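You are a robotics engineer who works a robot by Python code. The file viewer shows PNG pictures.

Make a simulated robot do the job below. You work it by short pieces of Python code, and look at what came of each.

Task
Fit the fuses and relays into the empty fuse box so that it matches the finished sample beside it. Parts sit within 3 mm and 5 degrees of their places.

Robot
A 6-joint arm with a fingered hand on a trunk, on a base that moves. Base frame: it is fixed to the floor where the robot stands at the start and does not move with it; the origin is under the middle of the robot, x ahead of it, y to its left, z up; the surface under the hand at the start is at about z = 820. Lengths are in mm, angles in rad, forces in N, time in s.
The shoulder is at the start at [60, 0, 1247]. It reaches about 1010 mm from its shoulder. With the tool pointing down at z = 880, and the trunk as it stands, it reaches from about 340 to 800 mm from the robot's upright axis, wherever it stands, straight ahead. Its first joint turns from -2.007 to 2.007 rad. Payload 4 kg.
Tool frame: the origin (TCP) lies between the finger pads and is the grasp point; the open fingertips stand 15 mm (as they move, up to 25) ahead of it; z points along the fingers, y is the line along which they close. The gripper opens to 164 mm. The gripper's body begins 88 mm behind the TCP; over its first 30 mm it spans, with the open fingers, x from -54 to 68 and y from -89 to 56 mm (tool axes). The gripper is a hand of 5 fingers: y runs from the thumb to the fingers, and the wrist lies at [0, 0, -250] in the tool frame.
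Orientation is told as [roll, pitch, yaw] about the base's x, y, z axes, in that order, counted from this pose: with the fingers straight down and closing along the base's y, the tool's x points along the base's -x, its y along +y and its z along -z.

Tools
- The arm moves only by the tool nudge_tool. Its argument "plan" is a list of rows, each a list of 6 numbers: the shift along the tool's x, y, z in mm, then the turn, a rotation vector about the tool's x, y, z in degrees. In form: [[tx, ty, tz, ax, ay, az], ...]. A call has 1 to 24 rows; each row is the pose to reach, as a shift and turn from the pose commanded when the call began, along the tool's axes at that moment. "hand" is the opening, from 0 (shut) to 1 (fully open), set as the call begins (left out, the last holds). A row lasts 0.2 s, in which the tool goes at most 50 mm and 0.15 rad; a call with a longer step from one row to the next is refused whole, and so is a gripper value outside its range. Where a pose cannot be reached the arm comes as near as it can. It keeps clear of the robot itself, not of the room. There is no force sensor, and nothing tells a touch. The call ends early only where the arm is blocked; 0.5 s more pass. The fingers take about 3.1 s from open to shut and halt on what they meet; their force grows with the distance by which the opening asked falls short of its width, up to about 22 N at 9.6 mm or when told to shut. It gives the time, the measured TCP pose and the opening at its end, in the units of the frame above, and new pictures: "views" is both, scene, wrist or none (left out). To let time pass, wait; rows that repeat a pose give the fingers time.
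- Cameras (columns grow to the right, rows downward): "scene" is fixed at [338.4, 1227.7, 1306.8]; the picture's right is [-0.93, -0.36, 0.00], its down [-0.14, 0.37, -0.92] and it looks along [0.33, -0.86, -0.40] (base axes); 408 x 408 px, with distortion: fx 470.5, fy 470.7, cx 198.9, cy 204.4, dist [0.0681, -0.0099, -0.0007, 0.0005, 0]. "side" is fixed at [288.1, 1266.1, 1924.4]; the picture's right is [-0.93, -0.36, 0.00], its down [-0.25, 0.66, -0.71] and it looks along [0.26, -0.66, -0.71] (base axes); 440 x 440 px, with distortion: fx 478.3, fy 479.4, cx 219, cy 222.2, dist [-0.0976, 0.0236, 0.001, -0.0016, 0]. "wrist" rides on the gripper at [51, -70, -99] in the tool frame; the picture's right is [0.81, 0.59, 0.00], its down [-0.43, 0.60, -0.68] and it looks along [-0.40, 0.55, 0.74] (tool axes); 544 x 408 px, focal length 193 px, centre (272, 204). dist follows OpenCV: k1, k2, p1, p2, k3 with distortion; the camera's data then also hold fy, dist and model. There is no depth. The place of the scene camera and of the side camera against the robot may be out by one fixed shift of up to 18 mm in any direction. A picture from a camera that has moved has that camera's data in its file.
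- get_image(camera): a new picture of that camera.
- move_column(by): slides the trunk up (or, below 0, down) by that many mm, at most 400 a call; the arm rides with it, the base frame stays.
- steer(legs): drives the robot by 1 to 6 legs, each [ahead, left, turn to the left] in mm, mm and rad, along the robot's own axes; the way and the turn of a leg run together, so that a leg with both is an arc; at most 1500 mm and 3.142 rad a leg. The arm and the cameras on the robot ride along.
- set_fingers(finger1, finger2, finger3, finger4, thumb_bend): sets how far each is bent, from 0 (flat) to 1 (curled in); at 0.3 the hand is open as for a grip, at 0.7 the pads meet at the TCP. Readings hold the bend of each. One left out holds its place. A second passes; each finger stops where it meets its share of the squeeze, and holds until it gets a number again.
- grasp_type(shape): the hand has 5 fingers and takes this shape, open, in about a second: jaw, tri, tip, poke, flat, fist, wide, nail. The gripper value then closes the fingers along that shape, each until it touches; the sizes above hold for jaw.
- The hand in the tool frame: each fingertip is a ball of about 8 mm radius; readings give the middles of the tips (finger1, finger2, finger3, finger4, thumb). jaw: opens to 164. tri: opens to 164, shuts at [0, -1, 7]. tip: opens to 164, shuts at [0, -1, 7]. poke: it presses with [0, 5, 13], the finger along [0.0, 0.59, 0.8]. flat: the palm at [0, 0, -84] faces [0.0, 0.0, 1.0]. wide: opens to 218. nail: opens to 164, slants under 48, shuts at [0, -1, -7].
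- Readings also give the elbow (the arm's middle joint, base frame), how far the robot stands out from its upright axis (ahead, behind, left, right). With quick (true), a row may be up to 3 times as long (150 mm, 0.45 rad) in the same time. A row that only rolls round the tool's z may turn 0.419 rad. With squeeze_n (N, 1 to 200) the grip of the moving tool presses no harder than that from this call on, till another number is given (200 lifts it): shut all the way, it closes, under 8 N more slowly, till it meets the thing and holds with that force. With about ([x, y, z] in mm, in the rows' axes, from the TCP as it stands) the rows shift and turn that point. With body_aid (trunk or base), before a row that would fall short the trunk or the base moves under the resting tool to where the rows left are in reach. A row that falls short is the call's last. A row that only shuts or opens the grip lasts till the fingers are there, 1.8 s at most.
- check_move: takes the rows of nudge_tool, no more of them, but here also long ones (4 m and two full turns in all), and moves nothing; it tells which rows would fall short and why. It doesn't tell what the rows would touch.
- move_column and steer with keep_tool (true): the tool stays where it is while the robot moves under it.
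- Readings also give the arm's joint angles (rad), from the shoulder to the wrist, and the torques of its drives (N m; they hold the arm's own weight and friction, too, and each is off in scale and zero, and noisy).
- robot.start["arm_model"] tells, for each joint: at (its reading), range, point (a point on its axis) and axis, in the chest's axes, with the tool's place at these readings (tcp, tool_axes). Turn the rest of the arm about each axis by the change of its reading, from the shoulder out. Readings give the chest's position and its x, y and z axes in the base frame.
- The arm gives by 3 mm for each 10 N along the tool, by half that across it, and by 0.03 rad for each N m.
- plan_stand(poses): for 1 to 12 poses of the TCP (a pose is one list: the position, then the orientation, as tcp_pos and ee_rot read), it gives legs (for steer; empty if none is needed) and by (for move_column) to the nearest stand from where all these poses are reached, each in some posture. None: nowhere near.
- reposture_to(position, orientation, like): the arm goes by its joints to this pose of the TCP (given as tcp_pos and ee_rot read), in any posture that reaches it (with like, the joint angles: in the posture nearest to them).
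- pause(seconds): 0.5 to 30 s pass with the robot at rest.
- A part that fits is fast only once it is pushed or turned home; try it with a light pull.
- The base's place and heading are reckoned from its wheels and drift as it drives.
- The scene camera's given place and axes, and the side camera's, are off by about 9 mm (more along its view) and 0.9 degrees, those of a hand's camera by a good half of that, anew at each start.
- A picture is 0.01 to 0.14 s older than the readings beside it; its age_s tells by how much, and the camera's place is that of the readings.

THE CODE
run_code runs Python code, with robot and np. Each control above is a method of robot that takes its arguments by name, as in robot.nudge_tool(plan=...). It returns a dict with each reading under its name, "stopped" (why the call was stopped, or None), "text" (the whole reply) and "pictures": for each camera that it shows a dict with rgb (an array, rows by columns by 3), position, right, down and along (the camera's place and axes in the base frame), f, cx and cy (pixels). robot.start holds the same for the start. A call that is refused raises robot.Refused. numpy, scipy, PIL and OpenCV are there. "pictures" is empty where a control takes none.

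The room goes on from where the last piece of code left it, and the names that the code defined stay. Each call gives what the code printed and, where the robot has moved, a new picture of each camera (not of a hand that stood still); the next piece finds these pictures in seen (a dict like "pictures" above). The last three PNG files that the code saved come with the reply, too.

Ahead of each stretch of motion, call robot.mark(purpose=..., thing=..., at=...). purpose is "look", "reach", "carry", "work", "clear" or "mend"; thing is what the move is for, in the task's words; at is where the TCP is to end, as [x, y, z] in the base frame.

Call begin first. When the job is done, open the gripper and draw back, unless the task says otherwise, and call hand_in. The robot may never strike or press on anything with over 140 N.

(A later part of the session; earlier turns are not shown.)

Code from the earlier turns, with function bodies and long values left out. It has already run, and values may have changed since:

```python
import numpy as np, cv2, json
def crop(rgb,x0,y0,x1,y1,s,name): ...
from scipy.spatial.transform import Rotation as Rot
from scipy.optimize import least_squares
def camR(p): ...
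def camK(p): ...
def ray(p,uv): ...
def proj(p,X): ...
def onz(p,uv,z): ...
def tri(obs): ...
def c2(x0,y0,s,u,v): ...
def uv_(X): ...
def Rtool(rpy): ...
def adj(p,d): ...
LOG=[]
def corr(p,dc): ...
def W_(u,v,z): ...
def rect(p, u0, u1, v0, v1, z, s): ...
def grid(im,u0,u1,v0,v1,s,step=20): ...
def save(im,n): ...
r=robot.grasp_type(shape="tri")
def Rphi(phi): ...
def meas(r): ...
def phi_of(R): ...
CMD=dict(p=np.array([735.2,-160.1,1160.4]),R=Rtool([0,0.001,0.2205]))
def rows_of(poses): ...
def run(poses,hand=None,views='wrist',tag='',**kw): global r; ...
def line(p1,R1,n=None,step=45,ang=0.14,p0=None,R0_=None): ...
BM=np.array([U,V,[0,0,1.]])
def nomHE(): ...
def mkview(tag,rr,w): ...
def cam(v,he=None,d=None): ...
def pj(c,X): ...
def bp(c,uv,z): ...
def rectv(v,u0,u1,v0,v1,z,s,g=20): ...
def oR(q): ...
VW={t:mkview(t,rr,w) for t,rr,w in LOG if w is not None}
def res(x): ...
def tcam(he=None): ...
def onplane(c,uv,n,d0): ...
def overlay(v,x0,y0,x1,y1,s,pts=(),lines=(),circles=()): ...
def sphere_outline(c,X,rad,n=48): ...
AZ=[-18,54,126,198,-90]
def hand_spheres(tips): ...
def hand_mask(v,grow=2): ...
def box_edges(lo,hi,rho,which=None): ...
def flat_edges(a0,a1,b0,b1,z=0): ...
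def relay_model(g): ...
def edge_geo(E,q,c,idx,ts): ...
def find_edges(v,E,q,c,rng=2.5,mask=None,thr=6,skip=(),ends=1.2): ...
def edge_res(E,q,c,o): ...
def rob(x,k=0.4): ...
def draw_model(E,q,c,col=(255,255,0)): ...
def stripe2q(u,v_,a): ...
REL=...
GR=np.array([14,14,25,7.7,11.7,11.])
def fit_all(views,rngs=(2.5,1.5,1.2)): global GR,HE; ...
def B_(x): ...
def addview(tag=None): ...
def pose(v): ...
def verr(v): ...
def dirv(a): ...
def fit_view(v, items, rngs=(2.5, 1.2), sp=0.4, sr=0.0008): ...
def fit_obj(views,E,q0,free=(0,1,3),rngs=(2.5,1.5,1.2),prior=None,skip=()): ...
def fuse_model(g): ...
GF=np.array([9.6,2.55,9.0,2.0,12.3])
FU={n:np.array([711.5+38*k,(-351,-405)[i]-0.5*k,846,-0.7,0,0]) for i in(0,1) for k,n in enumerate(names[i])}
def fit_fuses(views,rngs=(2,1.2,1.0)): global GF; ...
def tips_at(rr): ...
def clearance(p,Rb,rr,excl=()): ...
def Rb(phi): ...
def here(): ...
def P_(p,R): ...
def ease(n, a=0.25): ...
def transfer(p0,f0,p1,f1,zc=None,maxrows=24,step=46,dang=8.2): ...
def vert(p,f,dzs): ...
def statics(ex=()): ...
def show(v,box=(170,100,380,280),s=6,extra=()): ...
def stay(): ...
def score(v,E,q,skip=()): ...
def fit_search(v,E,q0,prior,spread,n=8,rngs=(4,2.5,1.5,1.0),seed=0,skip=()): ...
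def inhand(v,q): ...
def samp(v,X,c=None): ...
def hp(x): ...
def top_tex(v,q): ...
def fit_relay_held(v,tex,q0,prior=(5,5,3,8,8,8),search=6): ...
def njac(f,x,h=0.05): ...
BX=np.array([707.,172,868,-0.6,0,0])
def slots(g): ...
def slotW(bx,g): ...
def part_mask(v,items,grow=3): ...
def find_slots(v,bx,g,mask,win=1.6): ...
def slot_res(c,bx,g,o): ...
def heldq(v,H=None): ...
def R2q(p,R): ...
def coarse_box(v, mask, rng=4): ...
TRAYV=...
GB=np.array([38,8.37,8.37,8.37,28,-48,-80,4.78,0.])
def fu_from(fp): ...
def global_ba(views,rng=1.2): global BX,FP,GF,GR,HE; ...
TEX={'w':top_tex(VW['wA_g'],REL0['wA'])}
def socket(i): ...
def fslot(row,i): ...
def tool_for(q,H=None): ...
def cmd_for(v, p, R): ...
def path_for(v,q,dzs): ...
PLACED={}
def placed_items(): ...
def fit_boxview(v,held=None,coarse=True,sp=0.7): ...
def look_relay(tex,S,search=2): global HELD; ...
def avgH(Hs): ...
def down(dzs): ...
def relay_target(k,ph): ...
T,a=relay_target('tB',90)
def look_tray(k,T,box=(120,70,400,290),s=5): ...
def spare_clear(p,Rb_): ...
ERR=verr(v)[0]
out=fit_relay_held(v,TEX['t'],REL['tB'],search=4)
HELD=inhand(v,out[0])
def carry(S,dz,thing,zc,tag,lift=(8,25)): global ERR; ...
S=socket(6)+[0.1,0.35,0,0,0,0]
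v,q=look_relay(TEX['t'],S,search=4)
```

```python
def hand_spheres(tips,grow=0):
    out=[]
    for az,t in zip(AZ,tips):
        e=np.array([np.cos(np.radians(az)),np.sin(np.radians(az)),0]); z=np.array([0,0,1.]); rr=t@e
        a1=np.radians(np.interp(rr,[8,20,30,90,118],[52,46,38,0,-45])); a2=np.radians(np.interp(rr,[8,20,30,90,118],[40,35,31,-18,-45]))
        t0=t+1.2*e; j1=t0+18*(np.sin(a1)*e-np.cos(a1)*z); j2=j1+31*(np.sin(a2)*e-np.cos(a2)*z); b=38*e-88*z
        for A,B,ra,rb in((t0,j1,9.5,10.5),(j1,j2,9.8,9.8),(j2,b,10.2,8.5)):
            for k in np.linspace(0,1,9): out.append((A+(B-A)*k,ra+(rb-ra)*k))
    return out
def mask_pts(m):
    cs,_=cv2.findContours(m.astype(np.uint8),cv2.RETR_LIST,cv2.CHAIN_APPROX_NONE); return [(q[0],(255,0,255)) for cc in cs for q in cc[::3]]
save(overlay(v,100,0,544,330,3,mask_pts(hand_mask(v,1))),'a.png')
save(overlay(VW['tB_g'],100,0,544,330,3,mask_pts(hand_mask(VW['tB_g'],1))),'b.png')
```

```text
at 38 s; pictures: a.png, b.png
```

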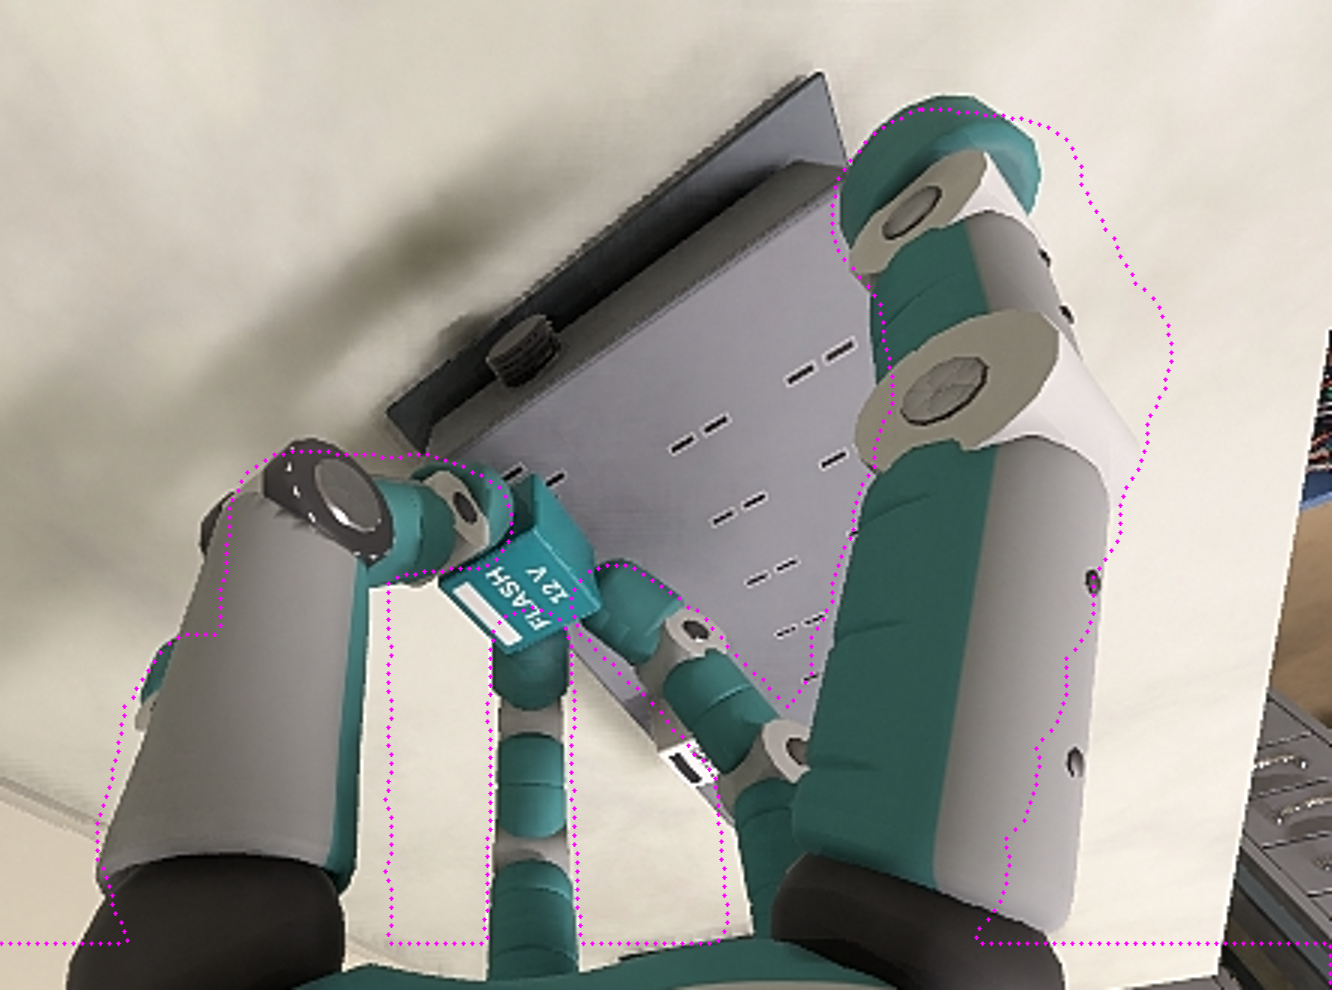

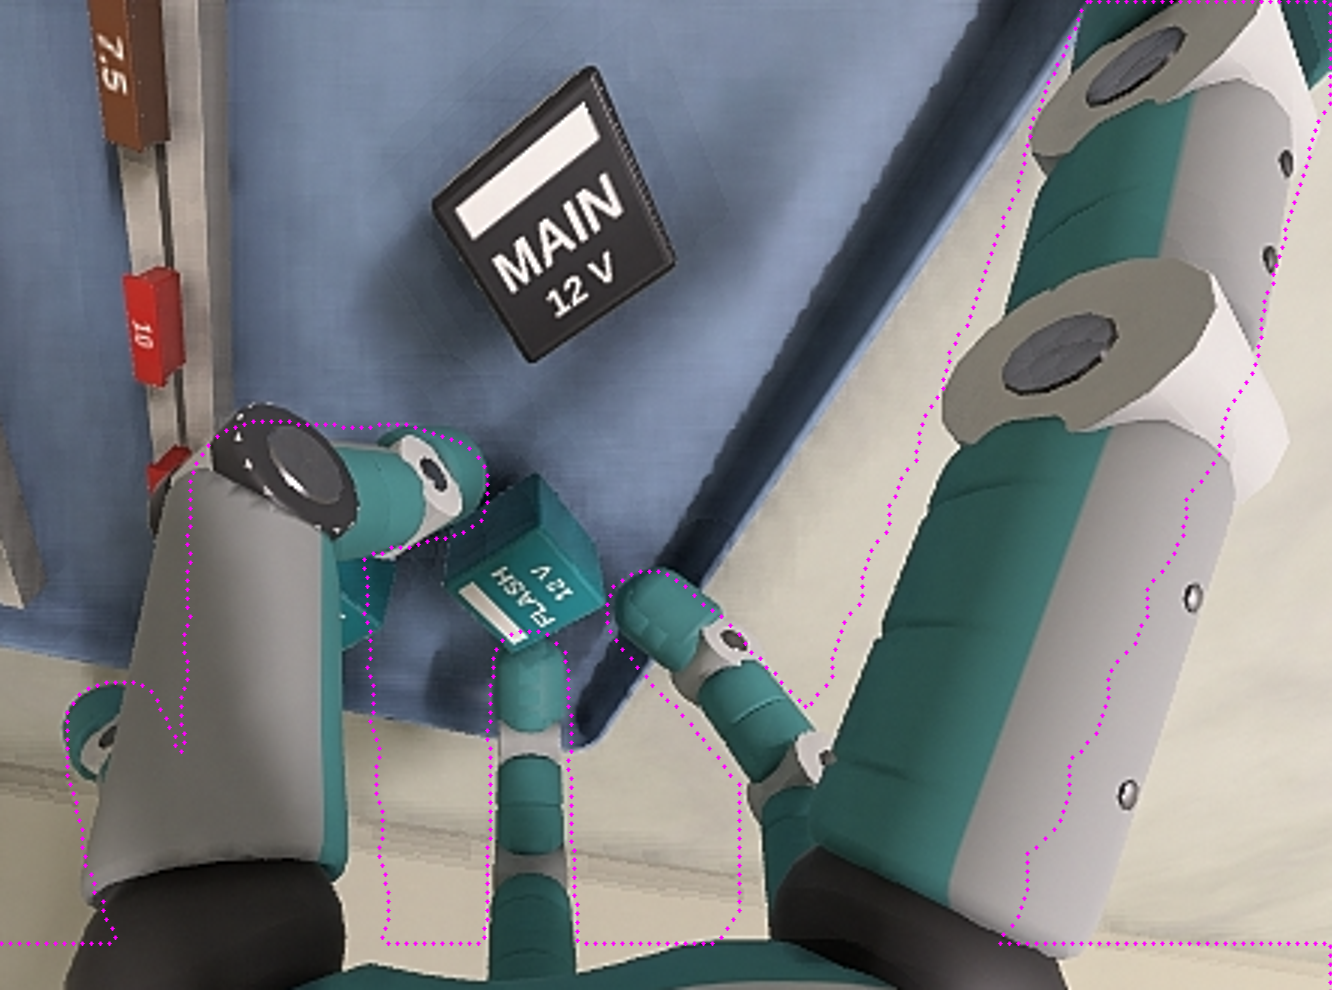

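```python
def hand_spheres(tips):
    out=[]
    for az,t in zip(AZ,tips):
        e=np.array([np.cos(np.radians(az)),np.sin(np.radians(az)),0]); z=np.array([0,0,1.]); rr=t@e
        a1=np.radians(np.interp(rr,[8,20,30,90,118],[52,46,39,-3,-45])); a2=np.radians(np.interp(rr,[8,20,30,90,118],[42,37,34,-21,-42]))
        t0=t+1.3*e; j1=t0+18*(np.sin(a1)*e-np.cos(a1)*z); j2=j1+31*(np.sin(a2)*e-np.cos(a2)*z); b=42*e-88*z
        for A,B,ra,rb in((t0,j1,9.6,10.6),(j1,j2,10,10.6),(j2,b,10.6,8.5)):
            for k in np.linspace(0,1,9): out.append((A+(B-A)*k,ra+(rb-ra)*k))
    return out
def hand_mask(v,grow=1,which=range(5)):
    m=np.zeros((408,544),np.uint8); c=tcam()
    for i,(X,rad) in enumerate(hand_spheres(v['tips'])):
        if i//27 in which and ((X-c[0])@c[1].T)[2]>rad+5: cv2.fillConvexPoly(m,np.clip(sphere_outline(c,X,rad),-2000,2000).round().astype(np.int32),1)
    m[315:]=1
    return cv2.dilate(m,np.ones((2*grow+1,)*2,np.uint8))>0
def look_relay(tex,S,search=2,tag=None):
    global HELD
    v=addview(tag); fit_boxview(v,('R',heldq(v)))
    vv=dict(v,mask=hand_mask(v,2,[4]))
    q,ncc,sc_,sig=fit_relay_held(vv,tex,heldq(v),search=search); HELD=inhand(v,q)
    tip=q[:3]+oR(q)@[0,0,-GR[2]-11]
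    print(' part-socket',q-S,'pins',(tip-S[:3])[:2],'ncc %.3f'%ncc,'in hand',HELD[0],'tq',r['joint torques'][1],'tips',r['fingertips'][1:3],r['fingertips'][4])
    save(overlay(v,170,70,390,270,4,[(x,(255,0,0)) for x in pj(cam(v),slotW(BX,GB))],draw_model(relay_model(GR),q,cam(v))),'a.png')
    return v,q
S=socket(6)
v,q=look_relay(TEX['t'],S); H=HELD
run(path_for(v,S,[18,15,14]),tag='tB_p')
v,q=look_relay(TEX['t'],S)
```

```text
box: n 10 rms 0.08 d [-0.26 -0.17 -0.18] sig [0.09 0.23 0.34] err [ 0.28 -1.71 -0.84] [-0.11  0.03  0.03]
 part-socket [ 1.5  -1.38 21.91 -0.08  0.23  0.75] pins [ 1.03 -1.23] ncc 0.976 in hand [-0.49 -3.16 -1.4 ] tq -20.77 tips [[12.4, 17.1, 6.1], [-10.9, 16.5, 5.5]] [-1.1, -21.6, 6.1]
tB_p t 39.1 stop None uvz [704.6   79.92 902.9 ] err [-0.17 -1.94 -0.21] rot [ 0.11  0.15 -0.13] w 28.8
 box: n 10 rms 0.07 d [-0.4  -0.26  0.49] sig [0.08 0.22 0.32] err [-0.36 -1.89  0.2 ] [ 0.11  0.18 -0.15]
 part-socket [-0.62 -0.27 15.1  -0.27  0.1   0.65] pins [-1.03 -0.2 ] ncc 0.976 in hand [-0.51 -3.24 -1.46] tq -19.99 tips [[12.4, 17.1, 6.1], [-10.9, 16.5, 5.5]] [-1.1, -21.6, 6.1]
at 39 s; pictures: scene, wrist, side, a.png
```

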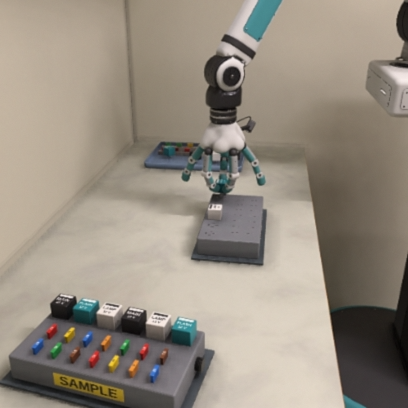

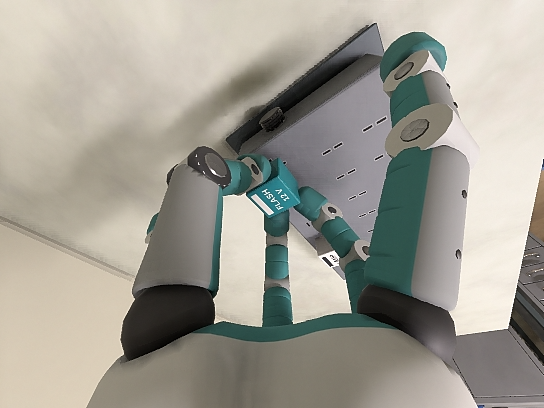

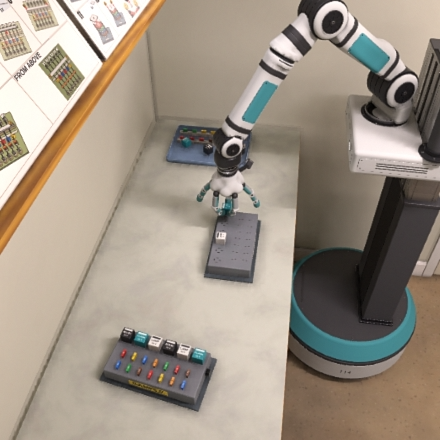

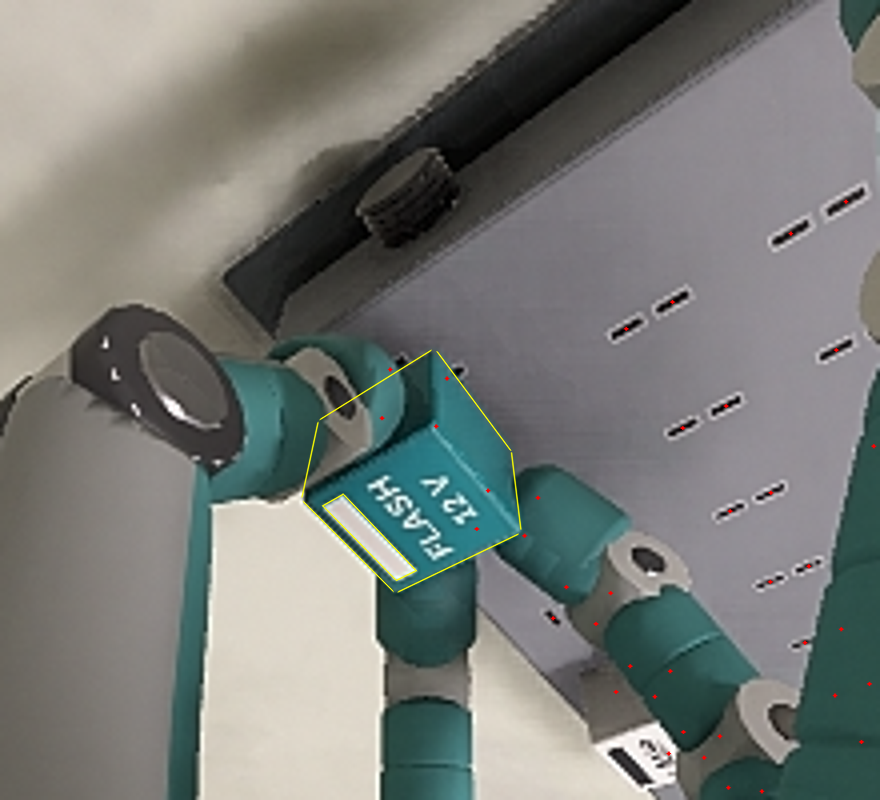

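```python
HELD=avgH([H,HELD]); H1=HELD
robot.mark(purpose="work",thing="teal relay",at=[float(x) for x in B_(tool_for(S)[0])])
run(path_for(v,S,[13,11,8,5,3]),tag='tB_i1'); v0_=v
v,q=look_relay(TEX['t'],S)
```

```text
tB_i1 t 40.5 stop None uvz [705.42  81.28 894.8 ] err [ 0.01 -0.81  3.77] rot [-0.3   0.14 -0.25] w 28.9
 box: n 7 rms 0.11 d [ 0.45 -0.81 -0.1 ] sig [0.08 0.27 0.37] err [ 0.31 -1.33  2.66] [-0.18  0.07 -0.3 ]
 part-socket [ 0.88  0.64  5.67 -0.15 -0.22  1.03] pins [0.23 0.51] ncc 0.980 in hand [-0.72 -3.13 -1.62] tq -17.71 tips [[12.4, 17.1, 6.1], [-10.9, 16.5, 5.5]] [-1.1, -21.6, 6.1]
at 41 s; pictures: scene, wrist, side, a.png
```

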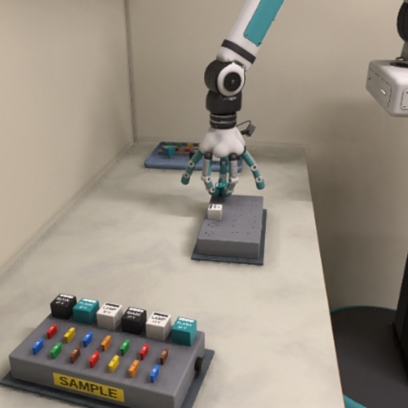

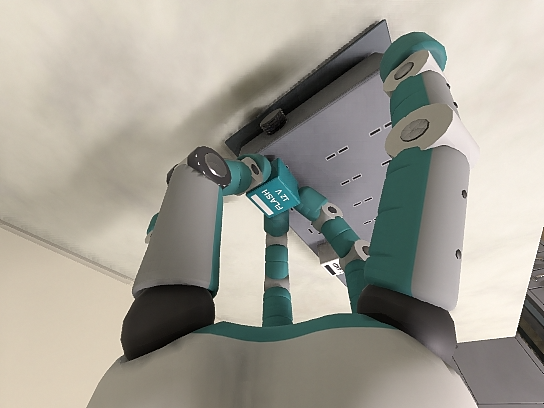

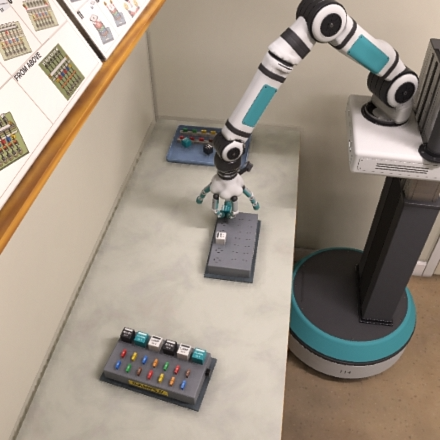

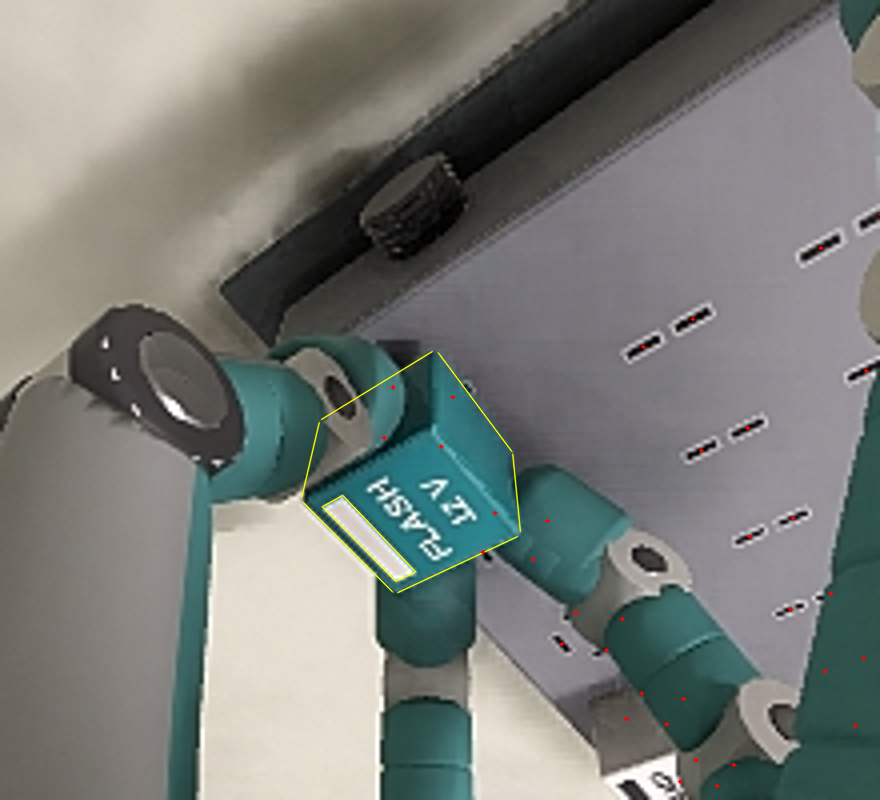

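```python
def push(depths,back,lat=0.07):
    p0=CMD['p'].copy(); rad=p0-B_([243,-161,0]); rad[2]=0; rad/=np.linalg.norm(rad)
    return [(p0-lat*d*rad-[0,0,d],CMD['R']) for d in list(depths)+list(back)]
run(push([4,8,12,14.5,15],[9,4]),tag='tB_i2')
v,q=look_relay(TEX['t'],S,search=3)
```

```text
tB_i2 t 42.2 stop None uvz [704.34  79.67 885.7 ] err [-0.82 -2.29 -1.33] rot [-0.36  0.25 -0.42] w 29.2
 box: n 6 rms 0.09 d [ 0.54 -0.52  0.03] sig [0.08 0.28 0.38] err [ 0.2  -1.83 -0.95] [-0.34  0.16 -0.4 ]
 part-socket [ 0.05  0.07 -0.53  0.06  0.32  0.07] pins [0.   0.27] ncc 0.980 in hand [-0.26 -3.13 -3.04] tq -21.82 tips [[8.7, 16.5, 5.4], [-8.2, 16.5, 5.0]] [-0.3, -20.5, 5.4]
at 42 s; pictures: scene, wrist, side, a.png
```

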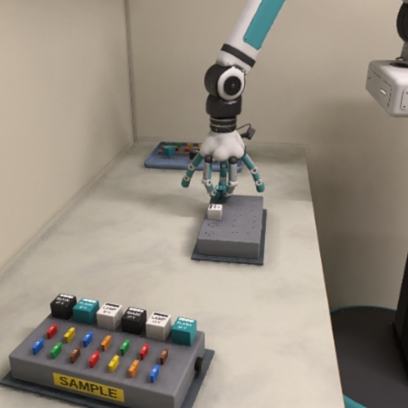

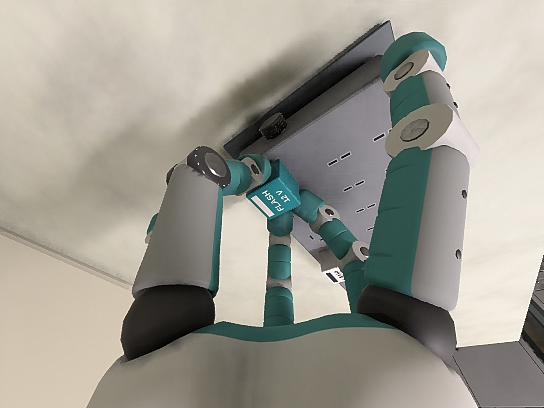

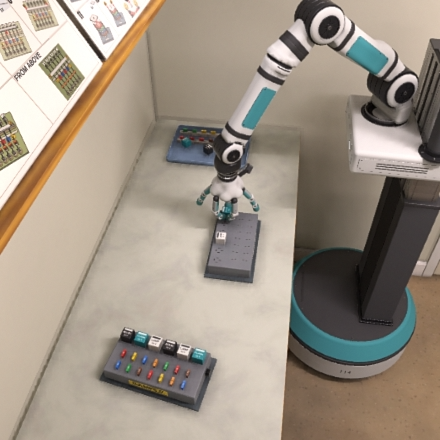

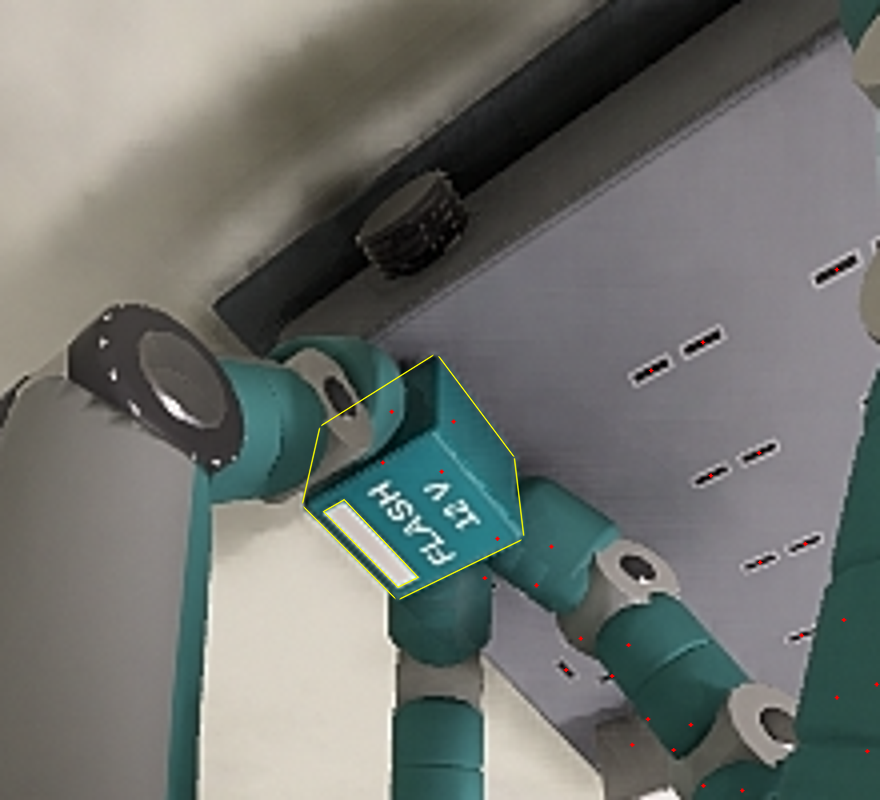

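```python
PLACED['R6']=('R',socket(6)); PLACED['R3']=('R',socket(3))
def release(thing,hand,lift=(8,25),tag='rel'):
    global ERR
    ERR=np.array([-0.6,-1.3,0.5]); p,f=here()
    robot.mark(purpose="clear",thing=thing,at=[float(x) for x in B_(p+[0,0,lift[-1]])])
    run(stay()+down([-d for d in lift]),hand=hand,tag=tag)
def reach(T,a,thing,tag,zc=925,dz=26,f0=None,hand=None,dang=8.2):
    p,f=here(); f=f if f0 is None else f+360*round((f0-f)/360)
    robot.mark(purpose="reach",thing=thing,at=[float(x) for x in B_(T)])
    run(transfer(p,f,T+[0,0,dz],a,zc=zc,dang=dang),tag=tag,hand=hand)
T,a=relay_target('tA',180); print(T,a,clearance(T,Rb(a),31,excl=['tA']),spare_clear(T,Rb(a)))
release("teal relay",0.28,tag='tB_r')
reach(T,a,"teal relay",'tA_h')
v,q=look_tray('tA',T)
```

```text
[ 915.14 -318.15  858.68] 142.30677229043192 {'r3': (4.0, 5)} {'y2': [(2, 3.2), (5, 3.3)], 'g1': [(2, 5.8), (5, 0.9)]}
tB_r t 44.1 stop None uvz [703.69  80.43 911.9 ] err [-1.47 -1.53 -0.13] rot [-0.19  0.14 -0.3 ] w 46.2
tA_h t 47.7 stop None uvz [ 914.82 -317.71  883.3 ] err [-0.92 -0.87 -0.88] rot [0.12 0.34 0.12] w 46.2
 tray (403, np.float64(0.2880704557573319)) d [ 0.48 -0.01  0.35] err [-0.05 -0.54 -0.25] [0.1  0.39 0.05] tool-T [ 0.55  0.76 25.25] | part moved [0.04 0.26 0.56] (103, 0.14) score 84
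at 48 s; pictures: scene, wrist, side, a.png
```

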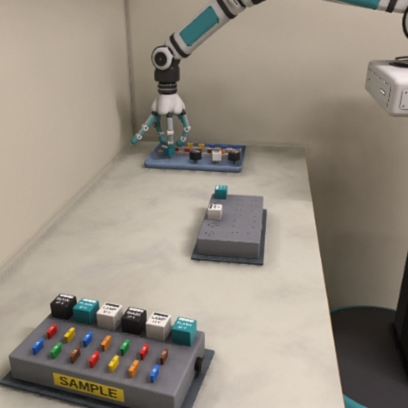

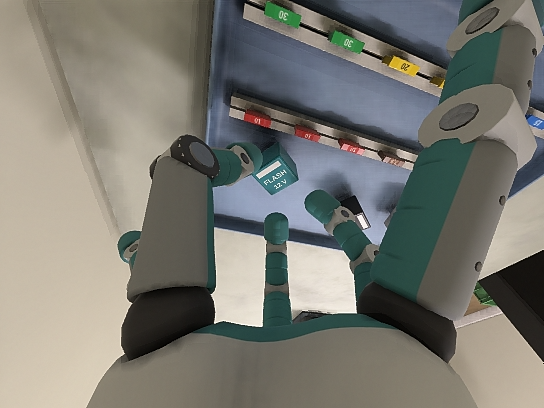

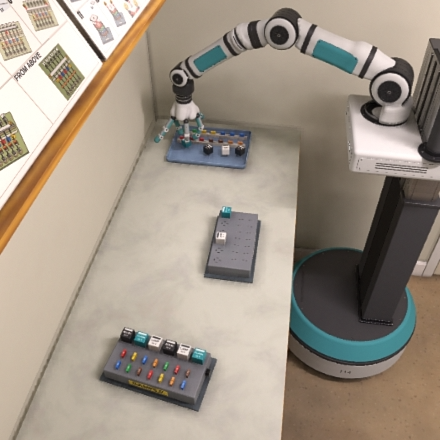

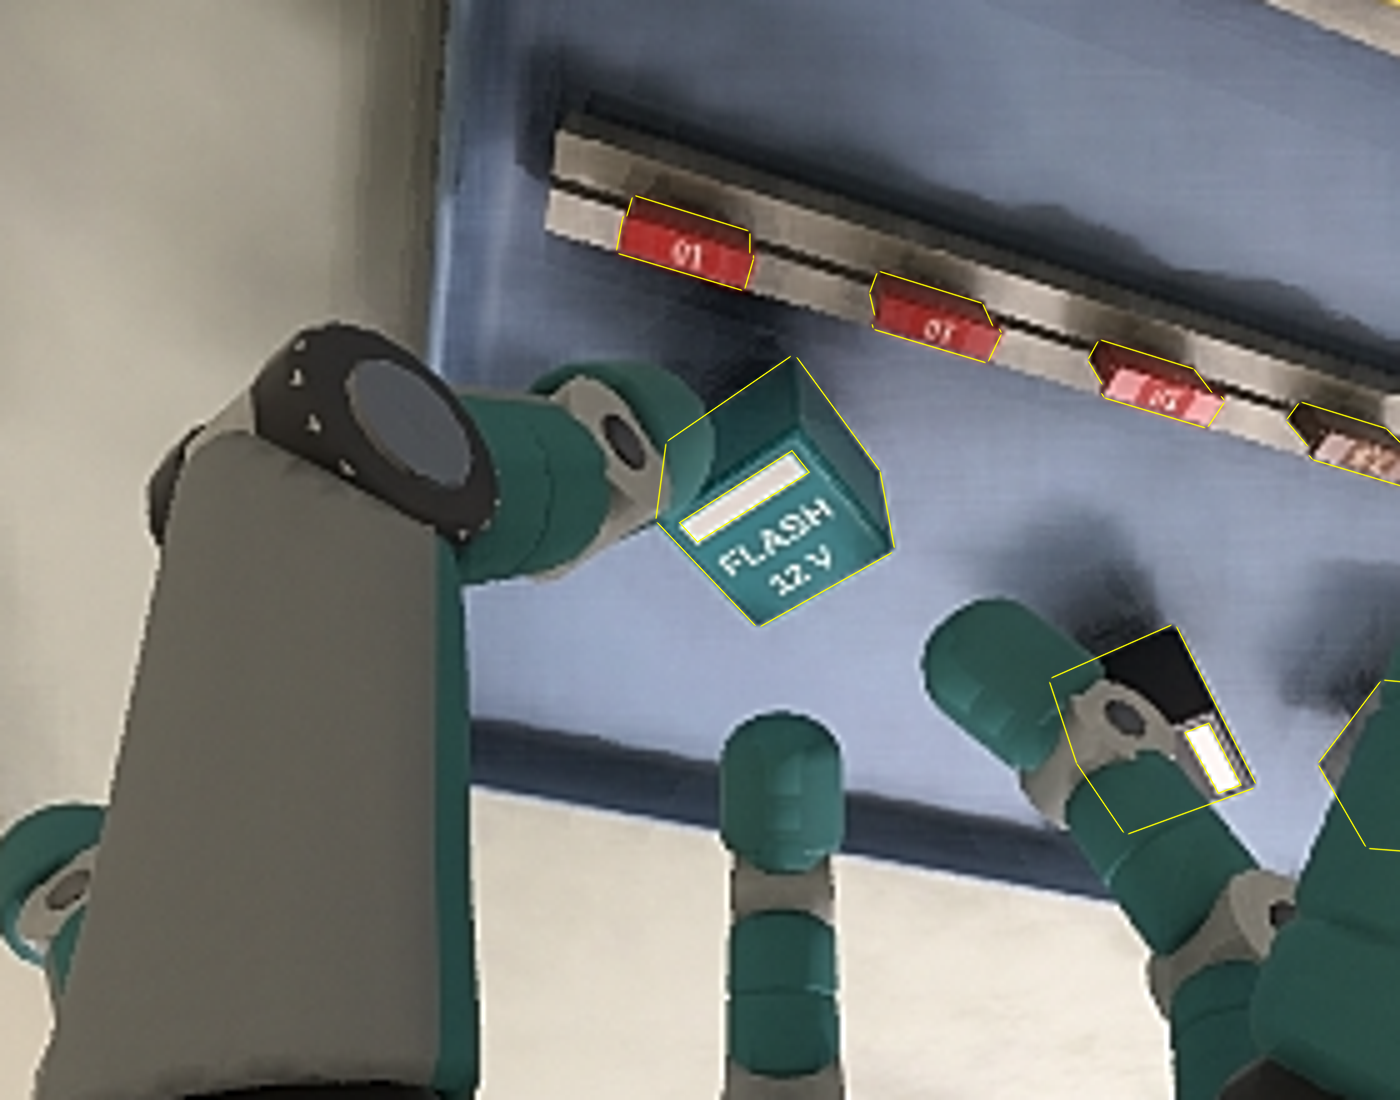

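```python
def grip_relay(k,T,a,v):
    global ERR,HELD
    ERR=verr(v)[0]+[0,0,0.3]
    run(vert(T,a,[19,11,4,0]),tag=k+'_g')
    v,q=look_tray(k,T); TRAYV[k+'_g']=dict(REL)
    off=(pose(v)[0]-T)[:2]-(q-REL[k])[:2]
    assert np.linalg.norm(off)<2.5 and score(v,relay_model(GR),q)>40,'relay not between the fingers'
    tex=top_tex(v,q); h=inhand(v,q)
    run(stay(),hand=0.10,tag=k+'_c')
    assert 24<r['gripper_width']<33,'width'
    HELD=(np.array([h[0][0],-2.6,h[0][2]-1.4]),h[1]); del REL[k]
    return tex
tex=grip_relay('tA',T,a,v)
S=socket(2); carry(S,24,"teal relay",935,'tA_t')
v,q=look_relay(tex,S,search=4)
```

```text
tA_g t 48.8 stop None uvz [ 914.1  -318.68  857.7 ] err [-1.1  -1.07 -0.93] rot [0.07 0.38 0.12] w 46.2
 tray (433, np.float64(0.28637527861063844)) d [0.19 0.45 0.43] err [-0.62 -0.74  0.62] [0.09 0.43 0.05] tool-T [-0.57 -0.2   0.56] | part moved [0.   0.28 0.64] (120, 0.19) score 93
tA_c t 50.1 stop None uvz [ 914.29 -318.72  858.  ] err [-0.9  -1.12 -0.63] rot [0.12 0.34 0.12] w 29.6
tA_t t 54.2 stop None uvz [703.52 230.48 913.7 ] err [-0.93  0.93  1.76] rot [-0.38 -0.05  0.24] w 26.0
 box: n 11 rms 0.15 d [ 0.59 -0.49 -0.32] sig [0.18 0.09 0.28] err [-0.89  0.93  2.25] [-0.34 -0.08  0.13]
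 part-socket [  4.86   5.86  28.43  -4.3   15.96 -12.18] pins [13.07 15.  ] ncc 0.113 in hand [-4.48 -7.49 -4.09] tq -19.57 tips [[29.6, 12.4, 7.3], [-7.9, 4.2, -0.9]] [-0.6, -7.3, -0.9]
at 54 s; pictures: scene, wrist, side, a.png
```

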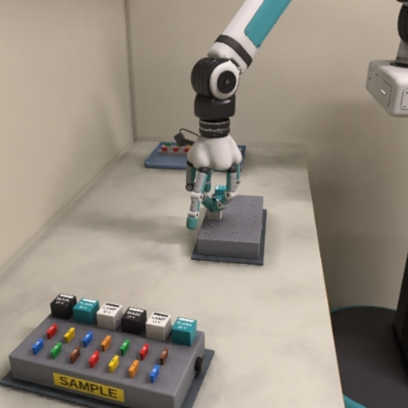

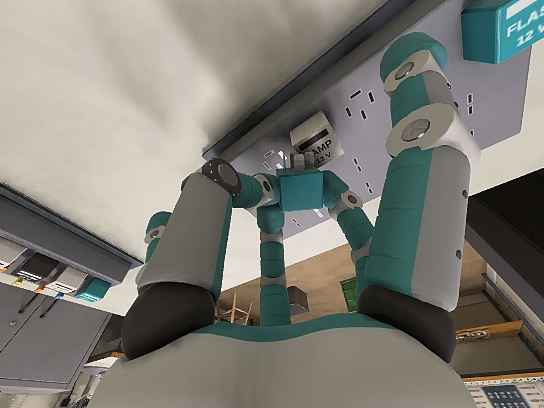

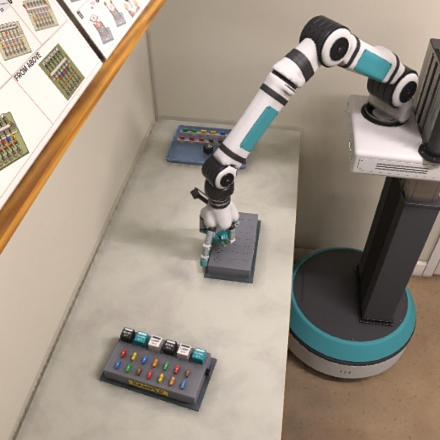

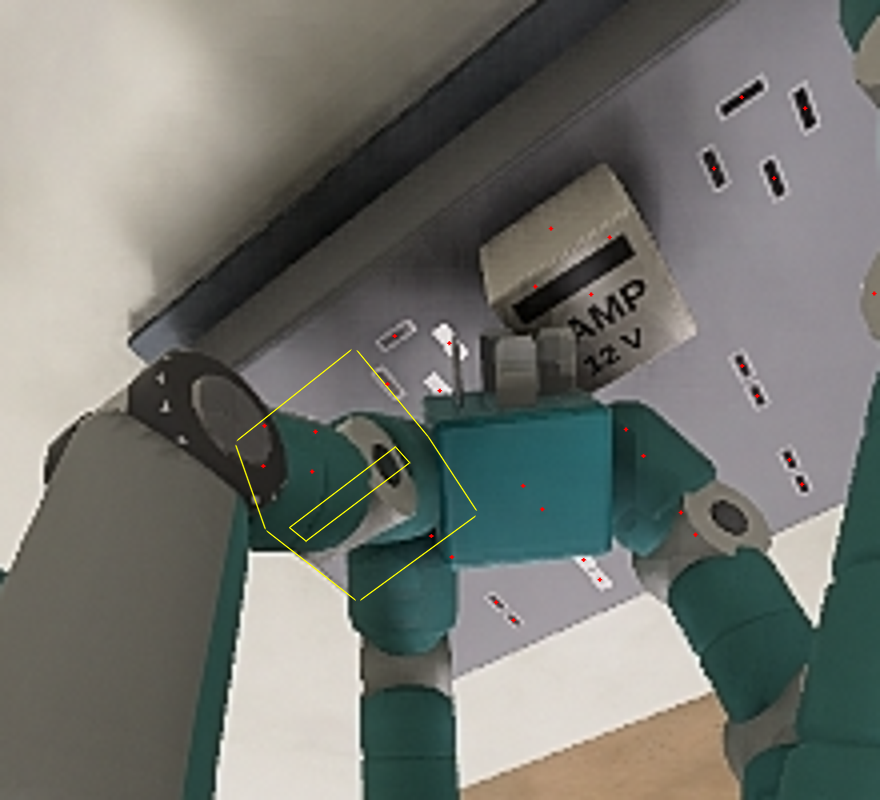

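```python
print(LOG[-2][1]['fingertips'],LOG[-2][1]['bend']); print(r['text'])
g=robot.get_image(camera='wrist'); print(g['text'])
crop(g['pictures']['wrist']['rgb'],240,135,370,250,10,'a.png')
crop(LOG[-2][2]['rgb'],220,130,350,250,8,'b.png')
crop(seen['scene']['rgb'],175,150,255,240,11,'c.png')
```

```text
[[104.7, -33.6, -3.8], [8.9, 17.5, 5.8], [-10.2, 17.5, 5.2], [-103.1, -32.6, -1.7], [-0.4, -19.5, 5.5]] [0.13, 0.65, 0.65, 0.15, 0.63]
time: 54.2
tcp_pos: [636.3, 378.4, 913.7]
ee_rot: [0.006, 0.01, 1.78]
gripper_width: 26.0
shape: tri
bend: [0.27, 0.6, 0.73, 0.26, 0.66]
fingertips: [[88.7, -29.7, 4.5], [29.6, 12.4, 7.3], [-7.9, 4.2, -0.9], [-90.6, -29.4, 4.7], [-0.6, -7.3, -0.9]]
joint angles: [-0.709, 0.89, 0.0, 1.515, -0.005, 0.745, -2.417]
joint torques: [-0.42, -19.57, 0.24, -6.43, 0.19, -0.04, 0.0]
elbow: [455.6, 137.5, 1438.5]
joints allow a turn about the tool's z of: [5.411, -0.524]
trunk travel left (down, up): [-775.0, 215.0]
robot x, y, heading: [216.7, -113.4, 0.224]
stands out: [612.0, 342.0, 491.0, 312.0]
chest position: [218.4, -111.0, 1246.4]
chest axes: [[0.9761, 0.2175, -0.0012], [-0.2175, 0.9761, -0.002], [0.0008, 0.0022, 1.0]]
taken
at 54 s; pictures: a.png, b.png, c.png
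```

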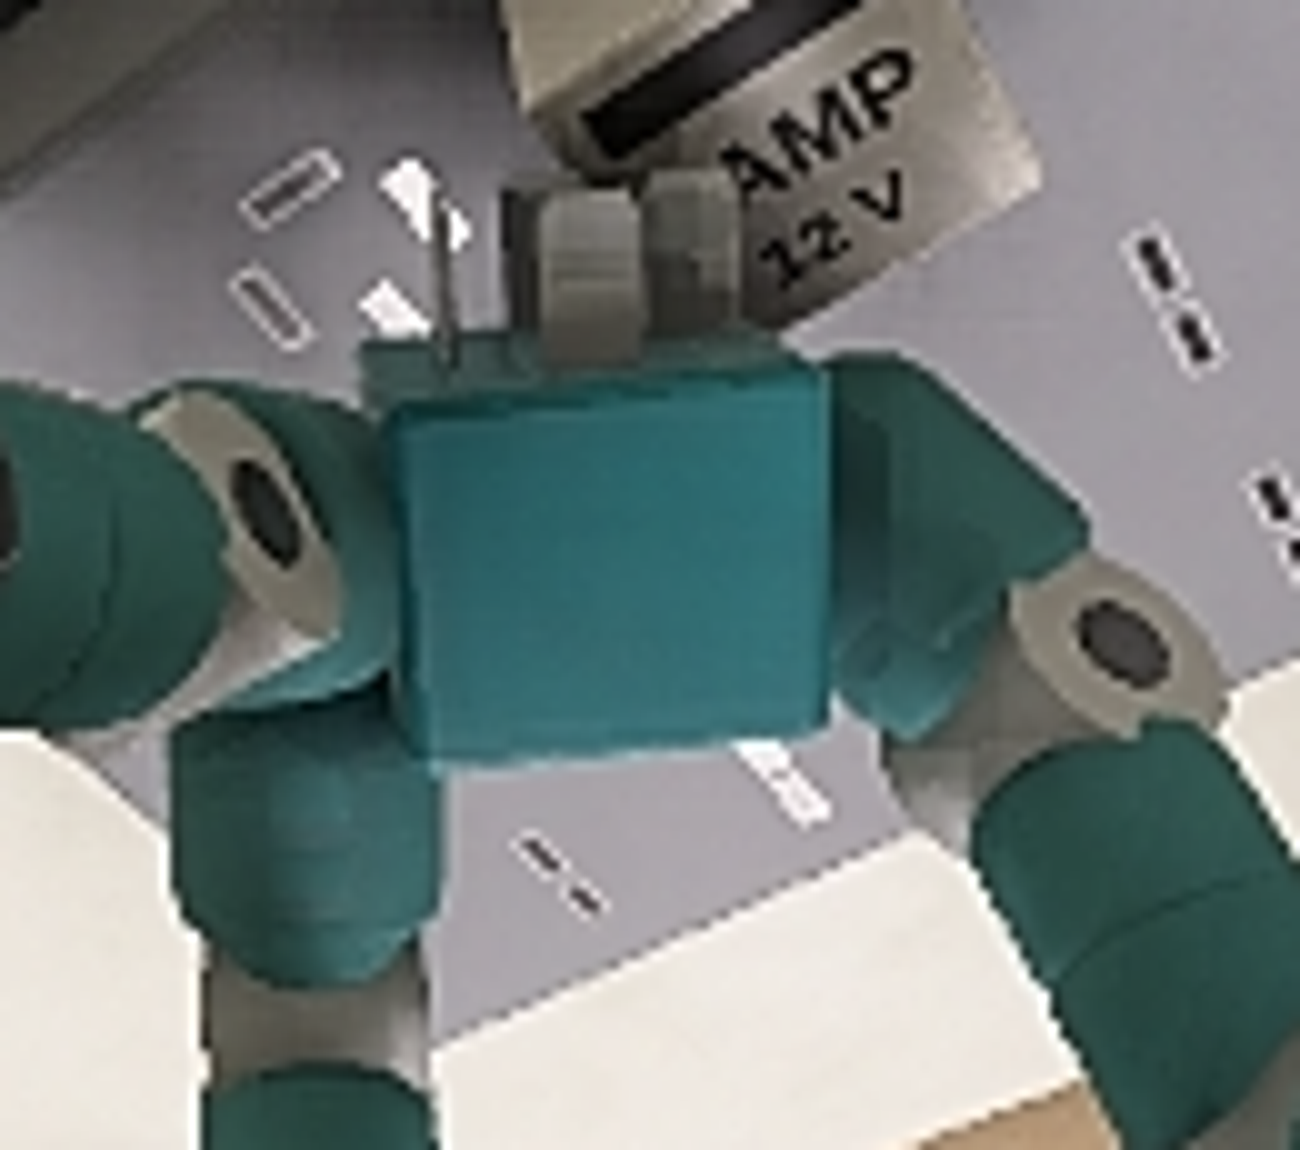

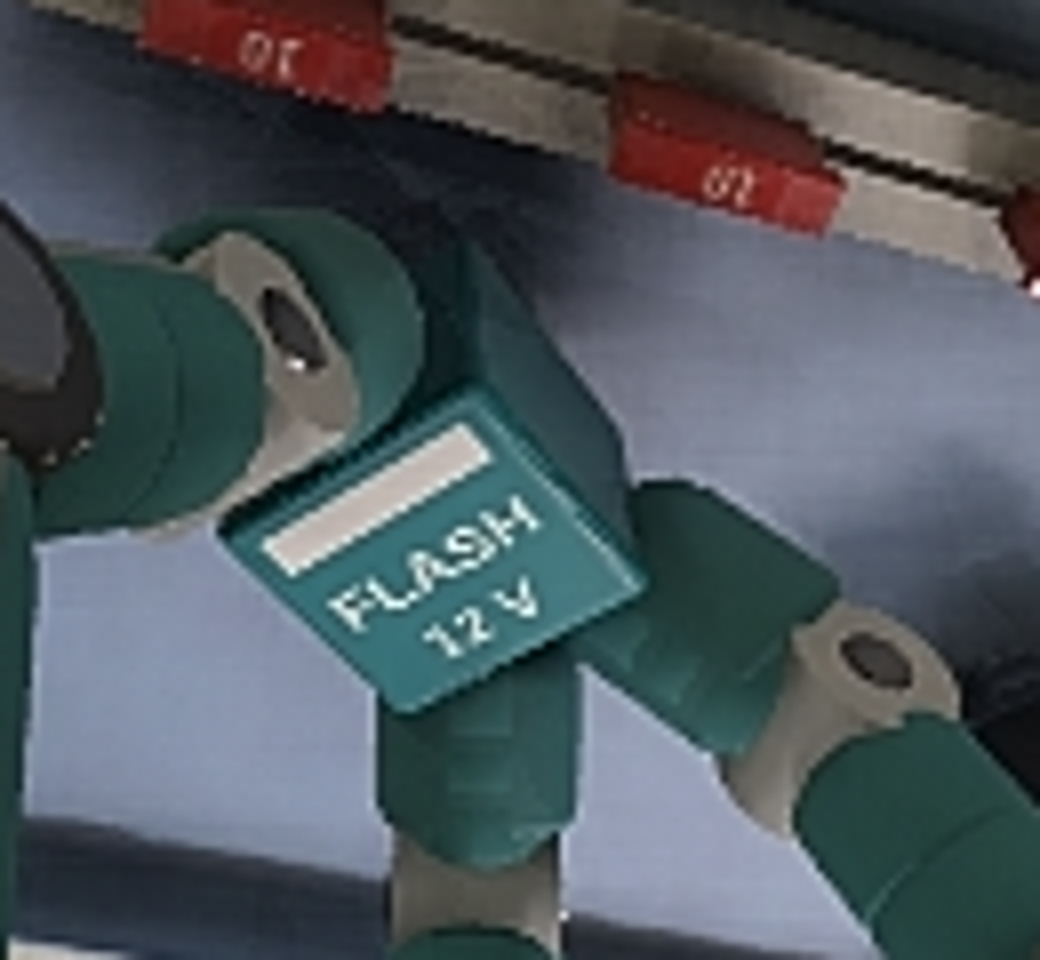

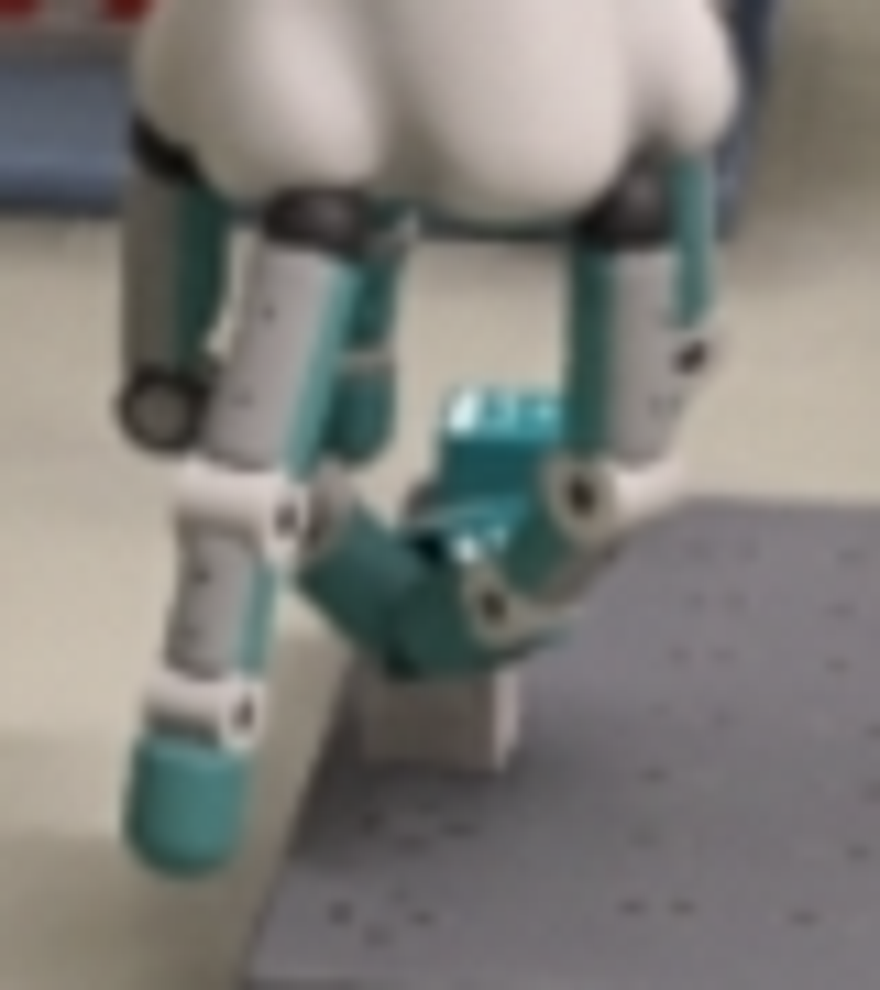

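```python
La,Lb,Hh=GR[:3]
Xo=np.array([[La,-Lb,-Hh],[-La,-Lb,-Hh],[-La,-Lb,0],[La,-Lb,0],[La,Lb,-Hh],[-La,Lb,-Hh],[0,-8.4,-Hh-11],[-8.4,0,-Hh-11]])
uo=np.array([c2(240,135,10,*q) for q in[(390,408),(830,365),(830,725),(420,772),(360,342),(770,325),(590,190),(692,172)]])
c=tcam()
Rn=np.array([[0,-1,0],[-1,0,0],[0,0,-1.]]).T
f=lambda x:(pj(c,Xo@(Rot.from_rotvec(x[3:]).as_matrix()@Rn).T+x[:3])-uo).ravel()
s=least_squares(f,[8,5,0,-0.7,-0.5,-0.6]); print(s.x,s.fun)
Rh=Rot.from_rotvec(s.x[3:]).as_matrix()@Rn; th_=s.x[:3]; print(Rh,np.degrees(np.arccos(-Rh[2,2])))
tp=np.array(r['fingertips']); print('tips in relay frame',(tp-th_)@Rh)
Sx=hand_spheres(tp); Y=(np.array([s[0] for s in Sx])-th_)@Rh; rad=np.array([s[1] for s in Sx])
for i in range(5):
    k=slice(27*i,27*i+27); j=(Y[k,2]-rad[k]).argmin(); print(i+1,'lowest',Y[k][j],Y[k][j][2]-rad[k][j], 'joints',Y[k][8],Y[k][17],Y[k][26])
print('camera',(c[0]-th_)@Rh,'wrist',([0,0,-250]-th_)@Rh)
```

```text
[10.61 14.86  2.25  0.6   1.02 -0.9 ] [-0.33 -0.8  -0.07 -0.52  0.56  1.37 -0.21  0.09  2.17  0.34 -2.57 -1.31 -0.24  0.39  0.7   0.38]
[[-0.86 -0.23 -0.45]
 [-0.51  0.35  0.78]
 [-0.02  0.91 -0.42]] 65.00187753572216
tips in relay frame [[-44.43 -31.92 -71.38]
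 [-15.18  -0.72 -12.69]
 [ 21.43  -2.29   1.38]
 [109.54  10.24  10.25]
 [ 21.02  -8.05 -10.95]]
1 lowest [-45.29 -32.35 -72.26] -81.85606315054369 joints [-43.17 -47.63 -62.98] [-34.32 -69.23 -42.59] [ -8.96 -98.44   2.98]
2 lowest [-16.38  -0.53 -12.21] -21.814497549831195 joints [-26.87 -11.13  -2.14] [-42.52 -31.58  15.12] [-19.81 -78.3   46.73]
3 lowest [21.55 -1.74  2.56] -7.043327210894662 joints [23.11 -5.79 20.03] [ 25.55 -17.9   48.46] [ 22.64 -66.77  69.17]
4 lowest [110.81  10.38  10.5 ] 0.899650156718538 joints [107.9   -6.02  17.32] [ 95.79 -32.96  26.72] [ 59.72 -79.79  39.28]
5 lowest [ 40.29 -51.75 -24.94] -35.5398973592648 joints [ 29.18 -23.56 -18.41] [ 40.29 -51.75 -24.94] [ 40.19 -99.36  -1.63]
camera [  13.84 -134.37  -43.1 ] wrist [  22.44 -231.31   99.77]
at 54 s; pictures: none, as the robot has not moved
```

```python
v=VW['tA_t']; c=tcam()
def relay_wire():
    L=[(a,b) for a,b,*_ in box_edges([-La,-Lb,-Hh],[La,Lb,0],0)]
    for (a,b,ax) in((0,8.37,0),(0,-8.37,0),(-8.37,0,0),(8.37,0,1)):
        e=np.eye(3)[ax]*3.15; p0=np.array([a,b,-Hh]); p1=p0+[0,0,-11]
        L+=[(p0-e,p1-e),(p1-e,p1+e),(p1+e,p0+e)]
    return L
Xo=np.array([[La,-Lb,-Hh],[-La,-Lb,-Hh],[-La,-Lb,0],[La,-Lb,0],[La,Lb,-Hh],[-La,Lb,-Hh],[0,-8.4,-Hh-11],[-8.4,0,-Hh-11],[0,-8.4,-Hh],[-8.4,0,-Hh],[8.4,-3.15,-Hh]])
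uo=np.array([c2(240,135,10,*q) for q in[(388,410),(832,362),(832,726),(415,772),(360,342),(770,325),(590,190),(692,172),(590,365),(697,338),(452,368)]])
outs=[]
for pin in(11,):
    f=lambda x:(pj(c,(Xo+np.outer(Xo[:,2]<-Hh-1,[0,0,-x[6]]))@(Rot.from_rotvec(x[3:6]).as_matrix()@Rn).T+x[:3])-uo).ravel()
    s=least_squares(f,np.r_[s.x[:6],0]); print(s.x,s.fun)
Rh=Rot.from_rotvec(s.x[3:6]).as_matrix()@Rn; th_=s.x[:3]; print(Rh,np.degrees(np.arccos(-Rh[2,2]))); print((tp-th_)@Rh)
save(overlay(v,240,135,370,250,10,[(u,(255,0,0)) for u in uo],[(*pj(c,np.array([a,b])@Rh.T+th_),(255,255,0)) for a,b in relay_wire()]),'a.png')
```

```text
[10.63 14.45  1.73  0.6   1.01 -0.91  0.16] [-0.52 -1.04 -0.46 -0.31  0.24  1.38 -0.03  0.24  1.89  0.37 -2.72 -1.31 -0.56 -0.    0.45  0.02  0.39  0.29  0.57  0.23  0.78  0.1 ]
[[-0.86 -0.23 -0.45]
 [-0.51  0.36  0.78]
 [-0.02  0.9  -0.42]] 64.85607966234555
[[-44.73 -31.45 -71.15]
 [-15.4   -0.13 -12.57]
 [ 21.22  -1.69   1.48]
 [109.35  10.79  10.23]
 [ 20.8   -7.48 -10.84]]
at 54 s; pictures: a.png
```

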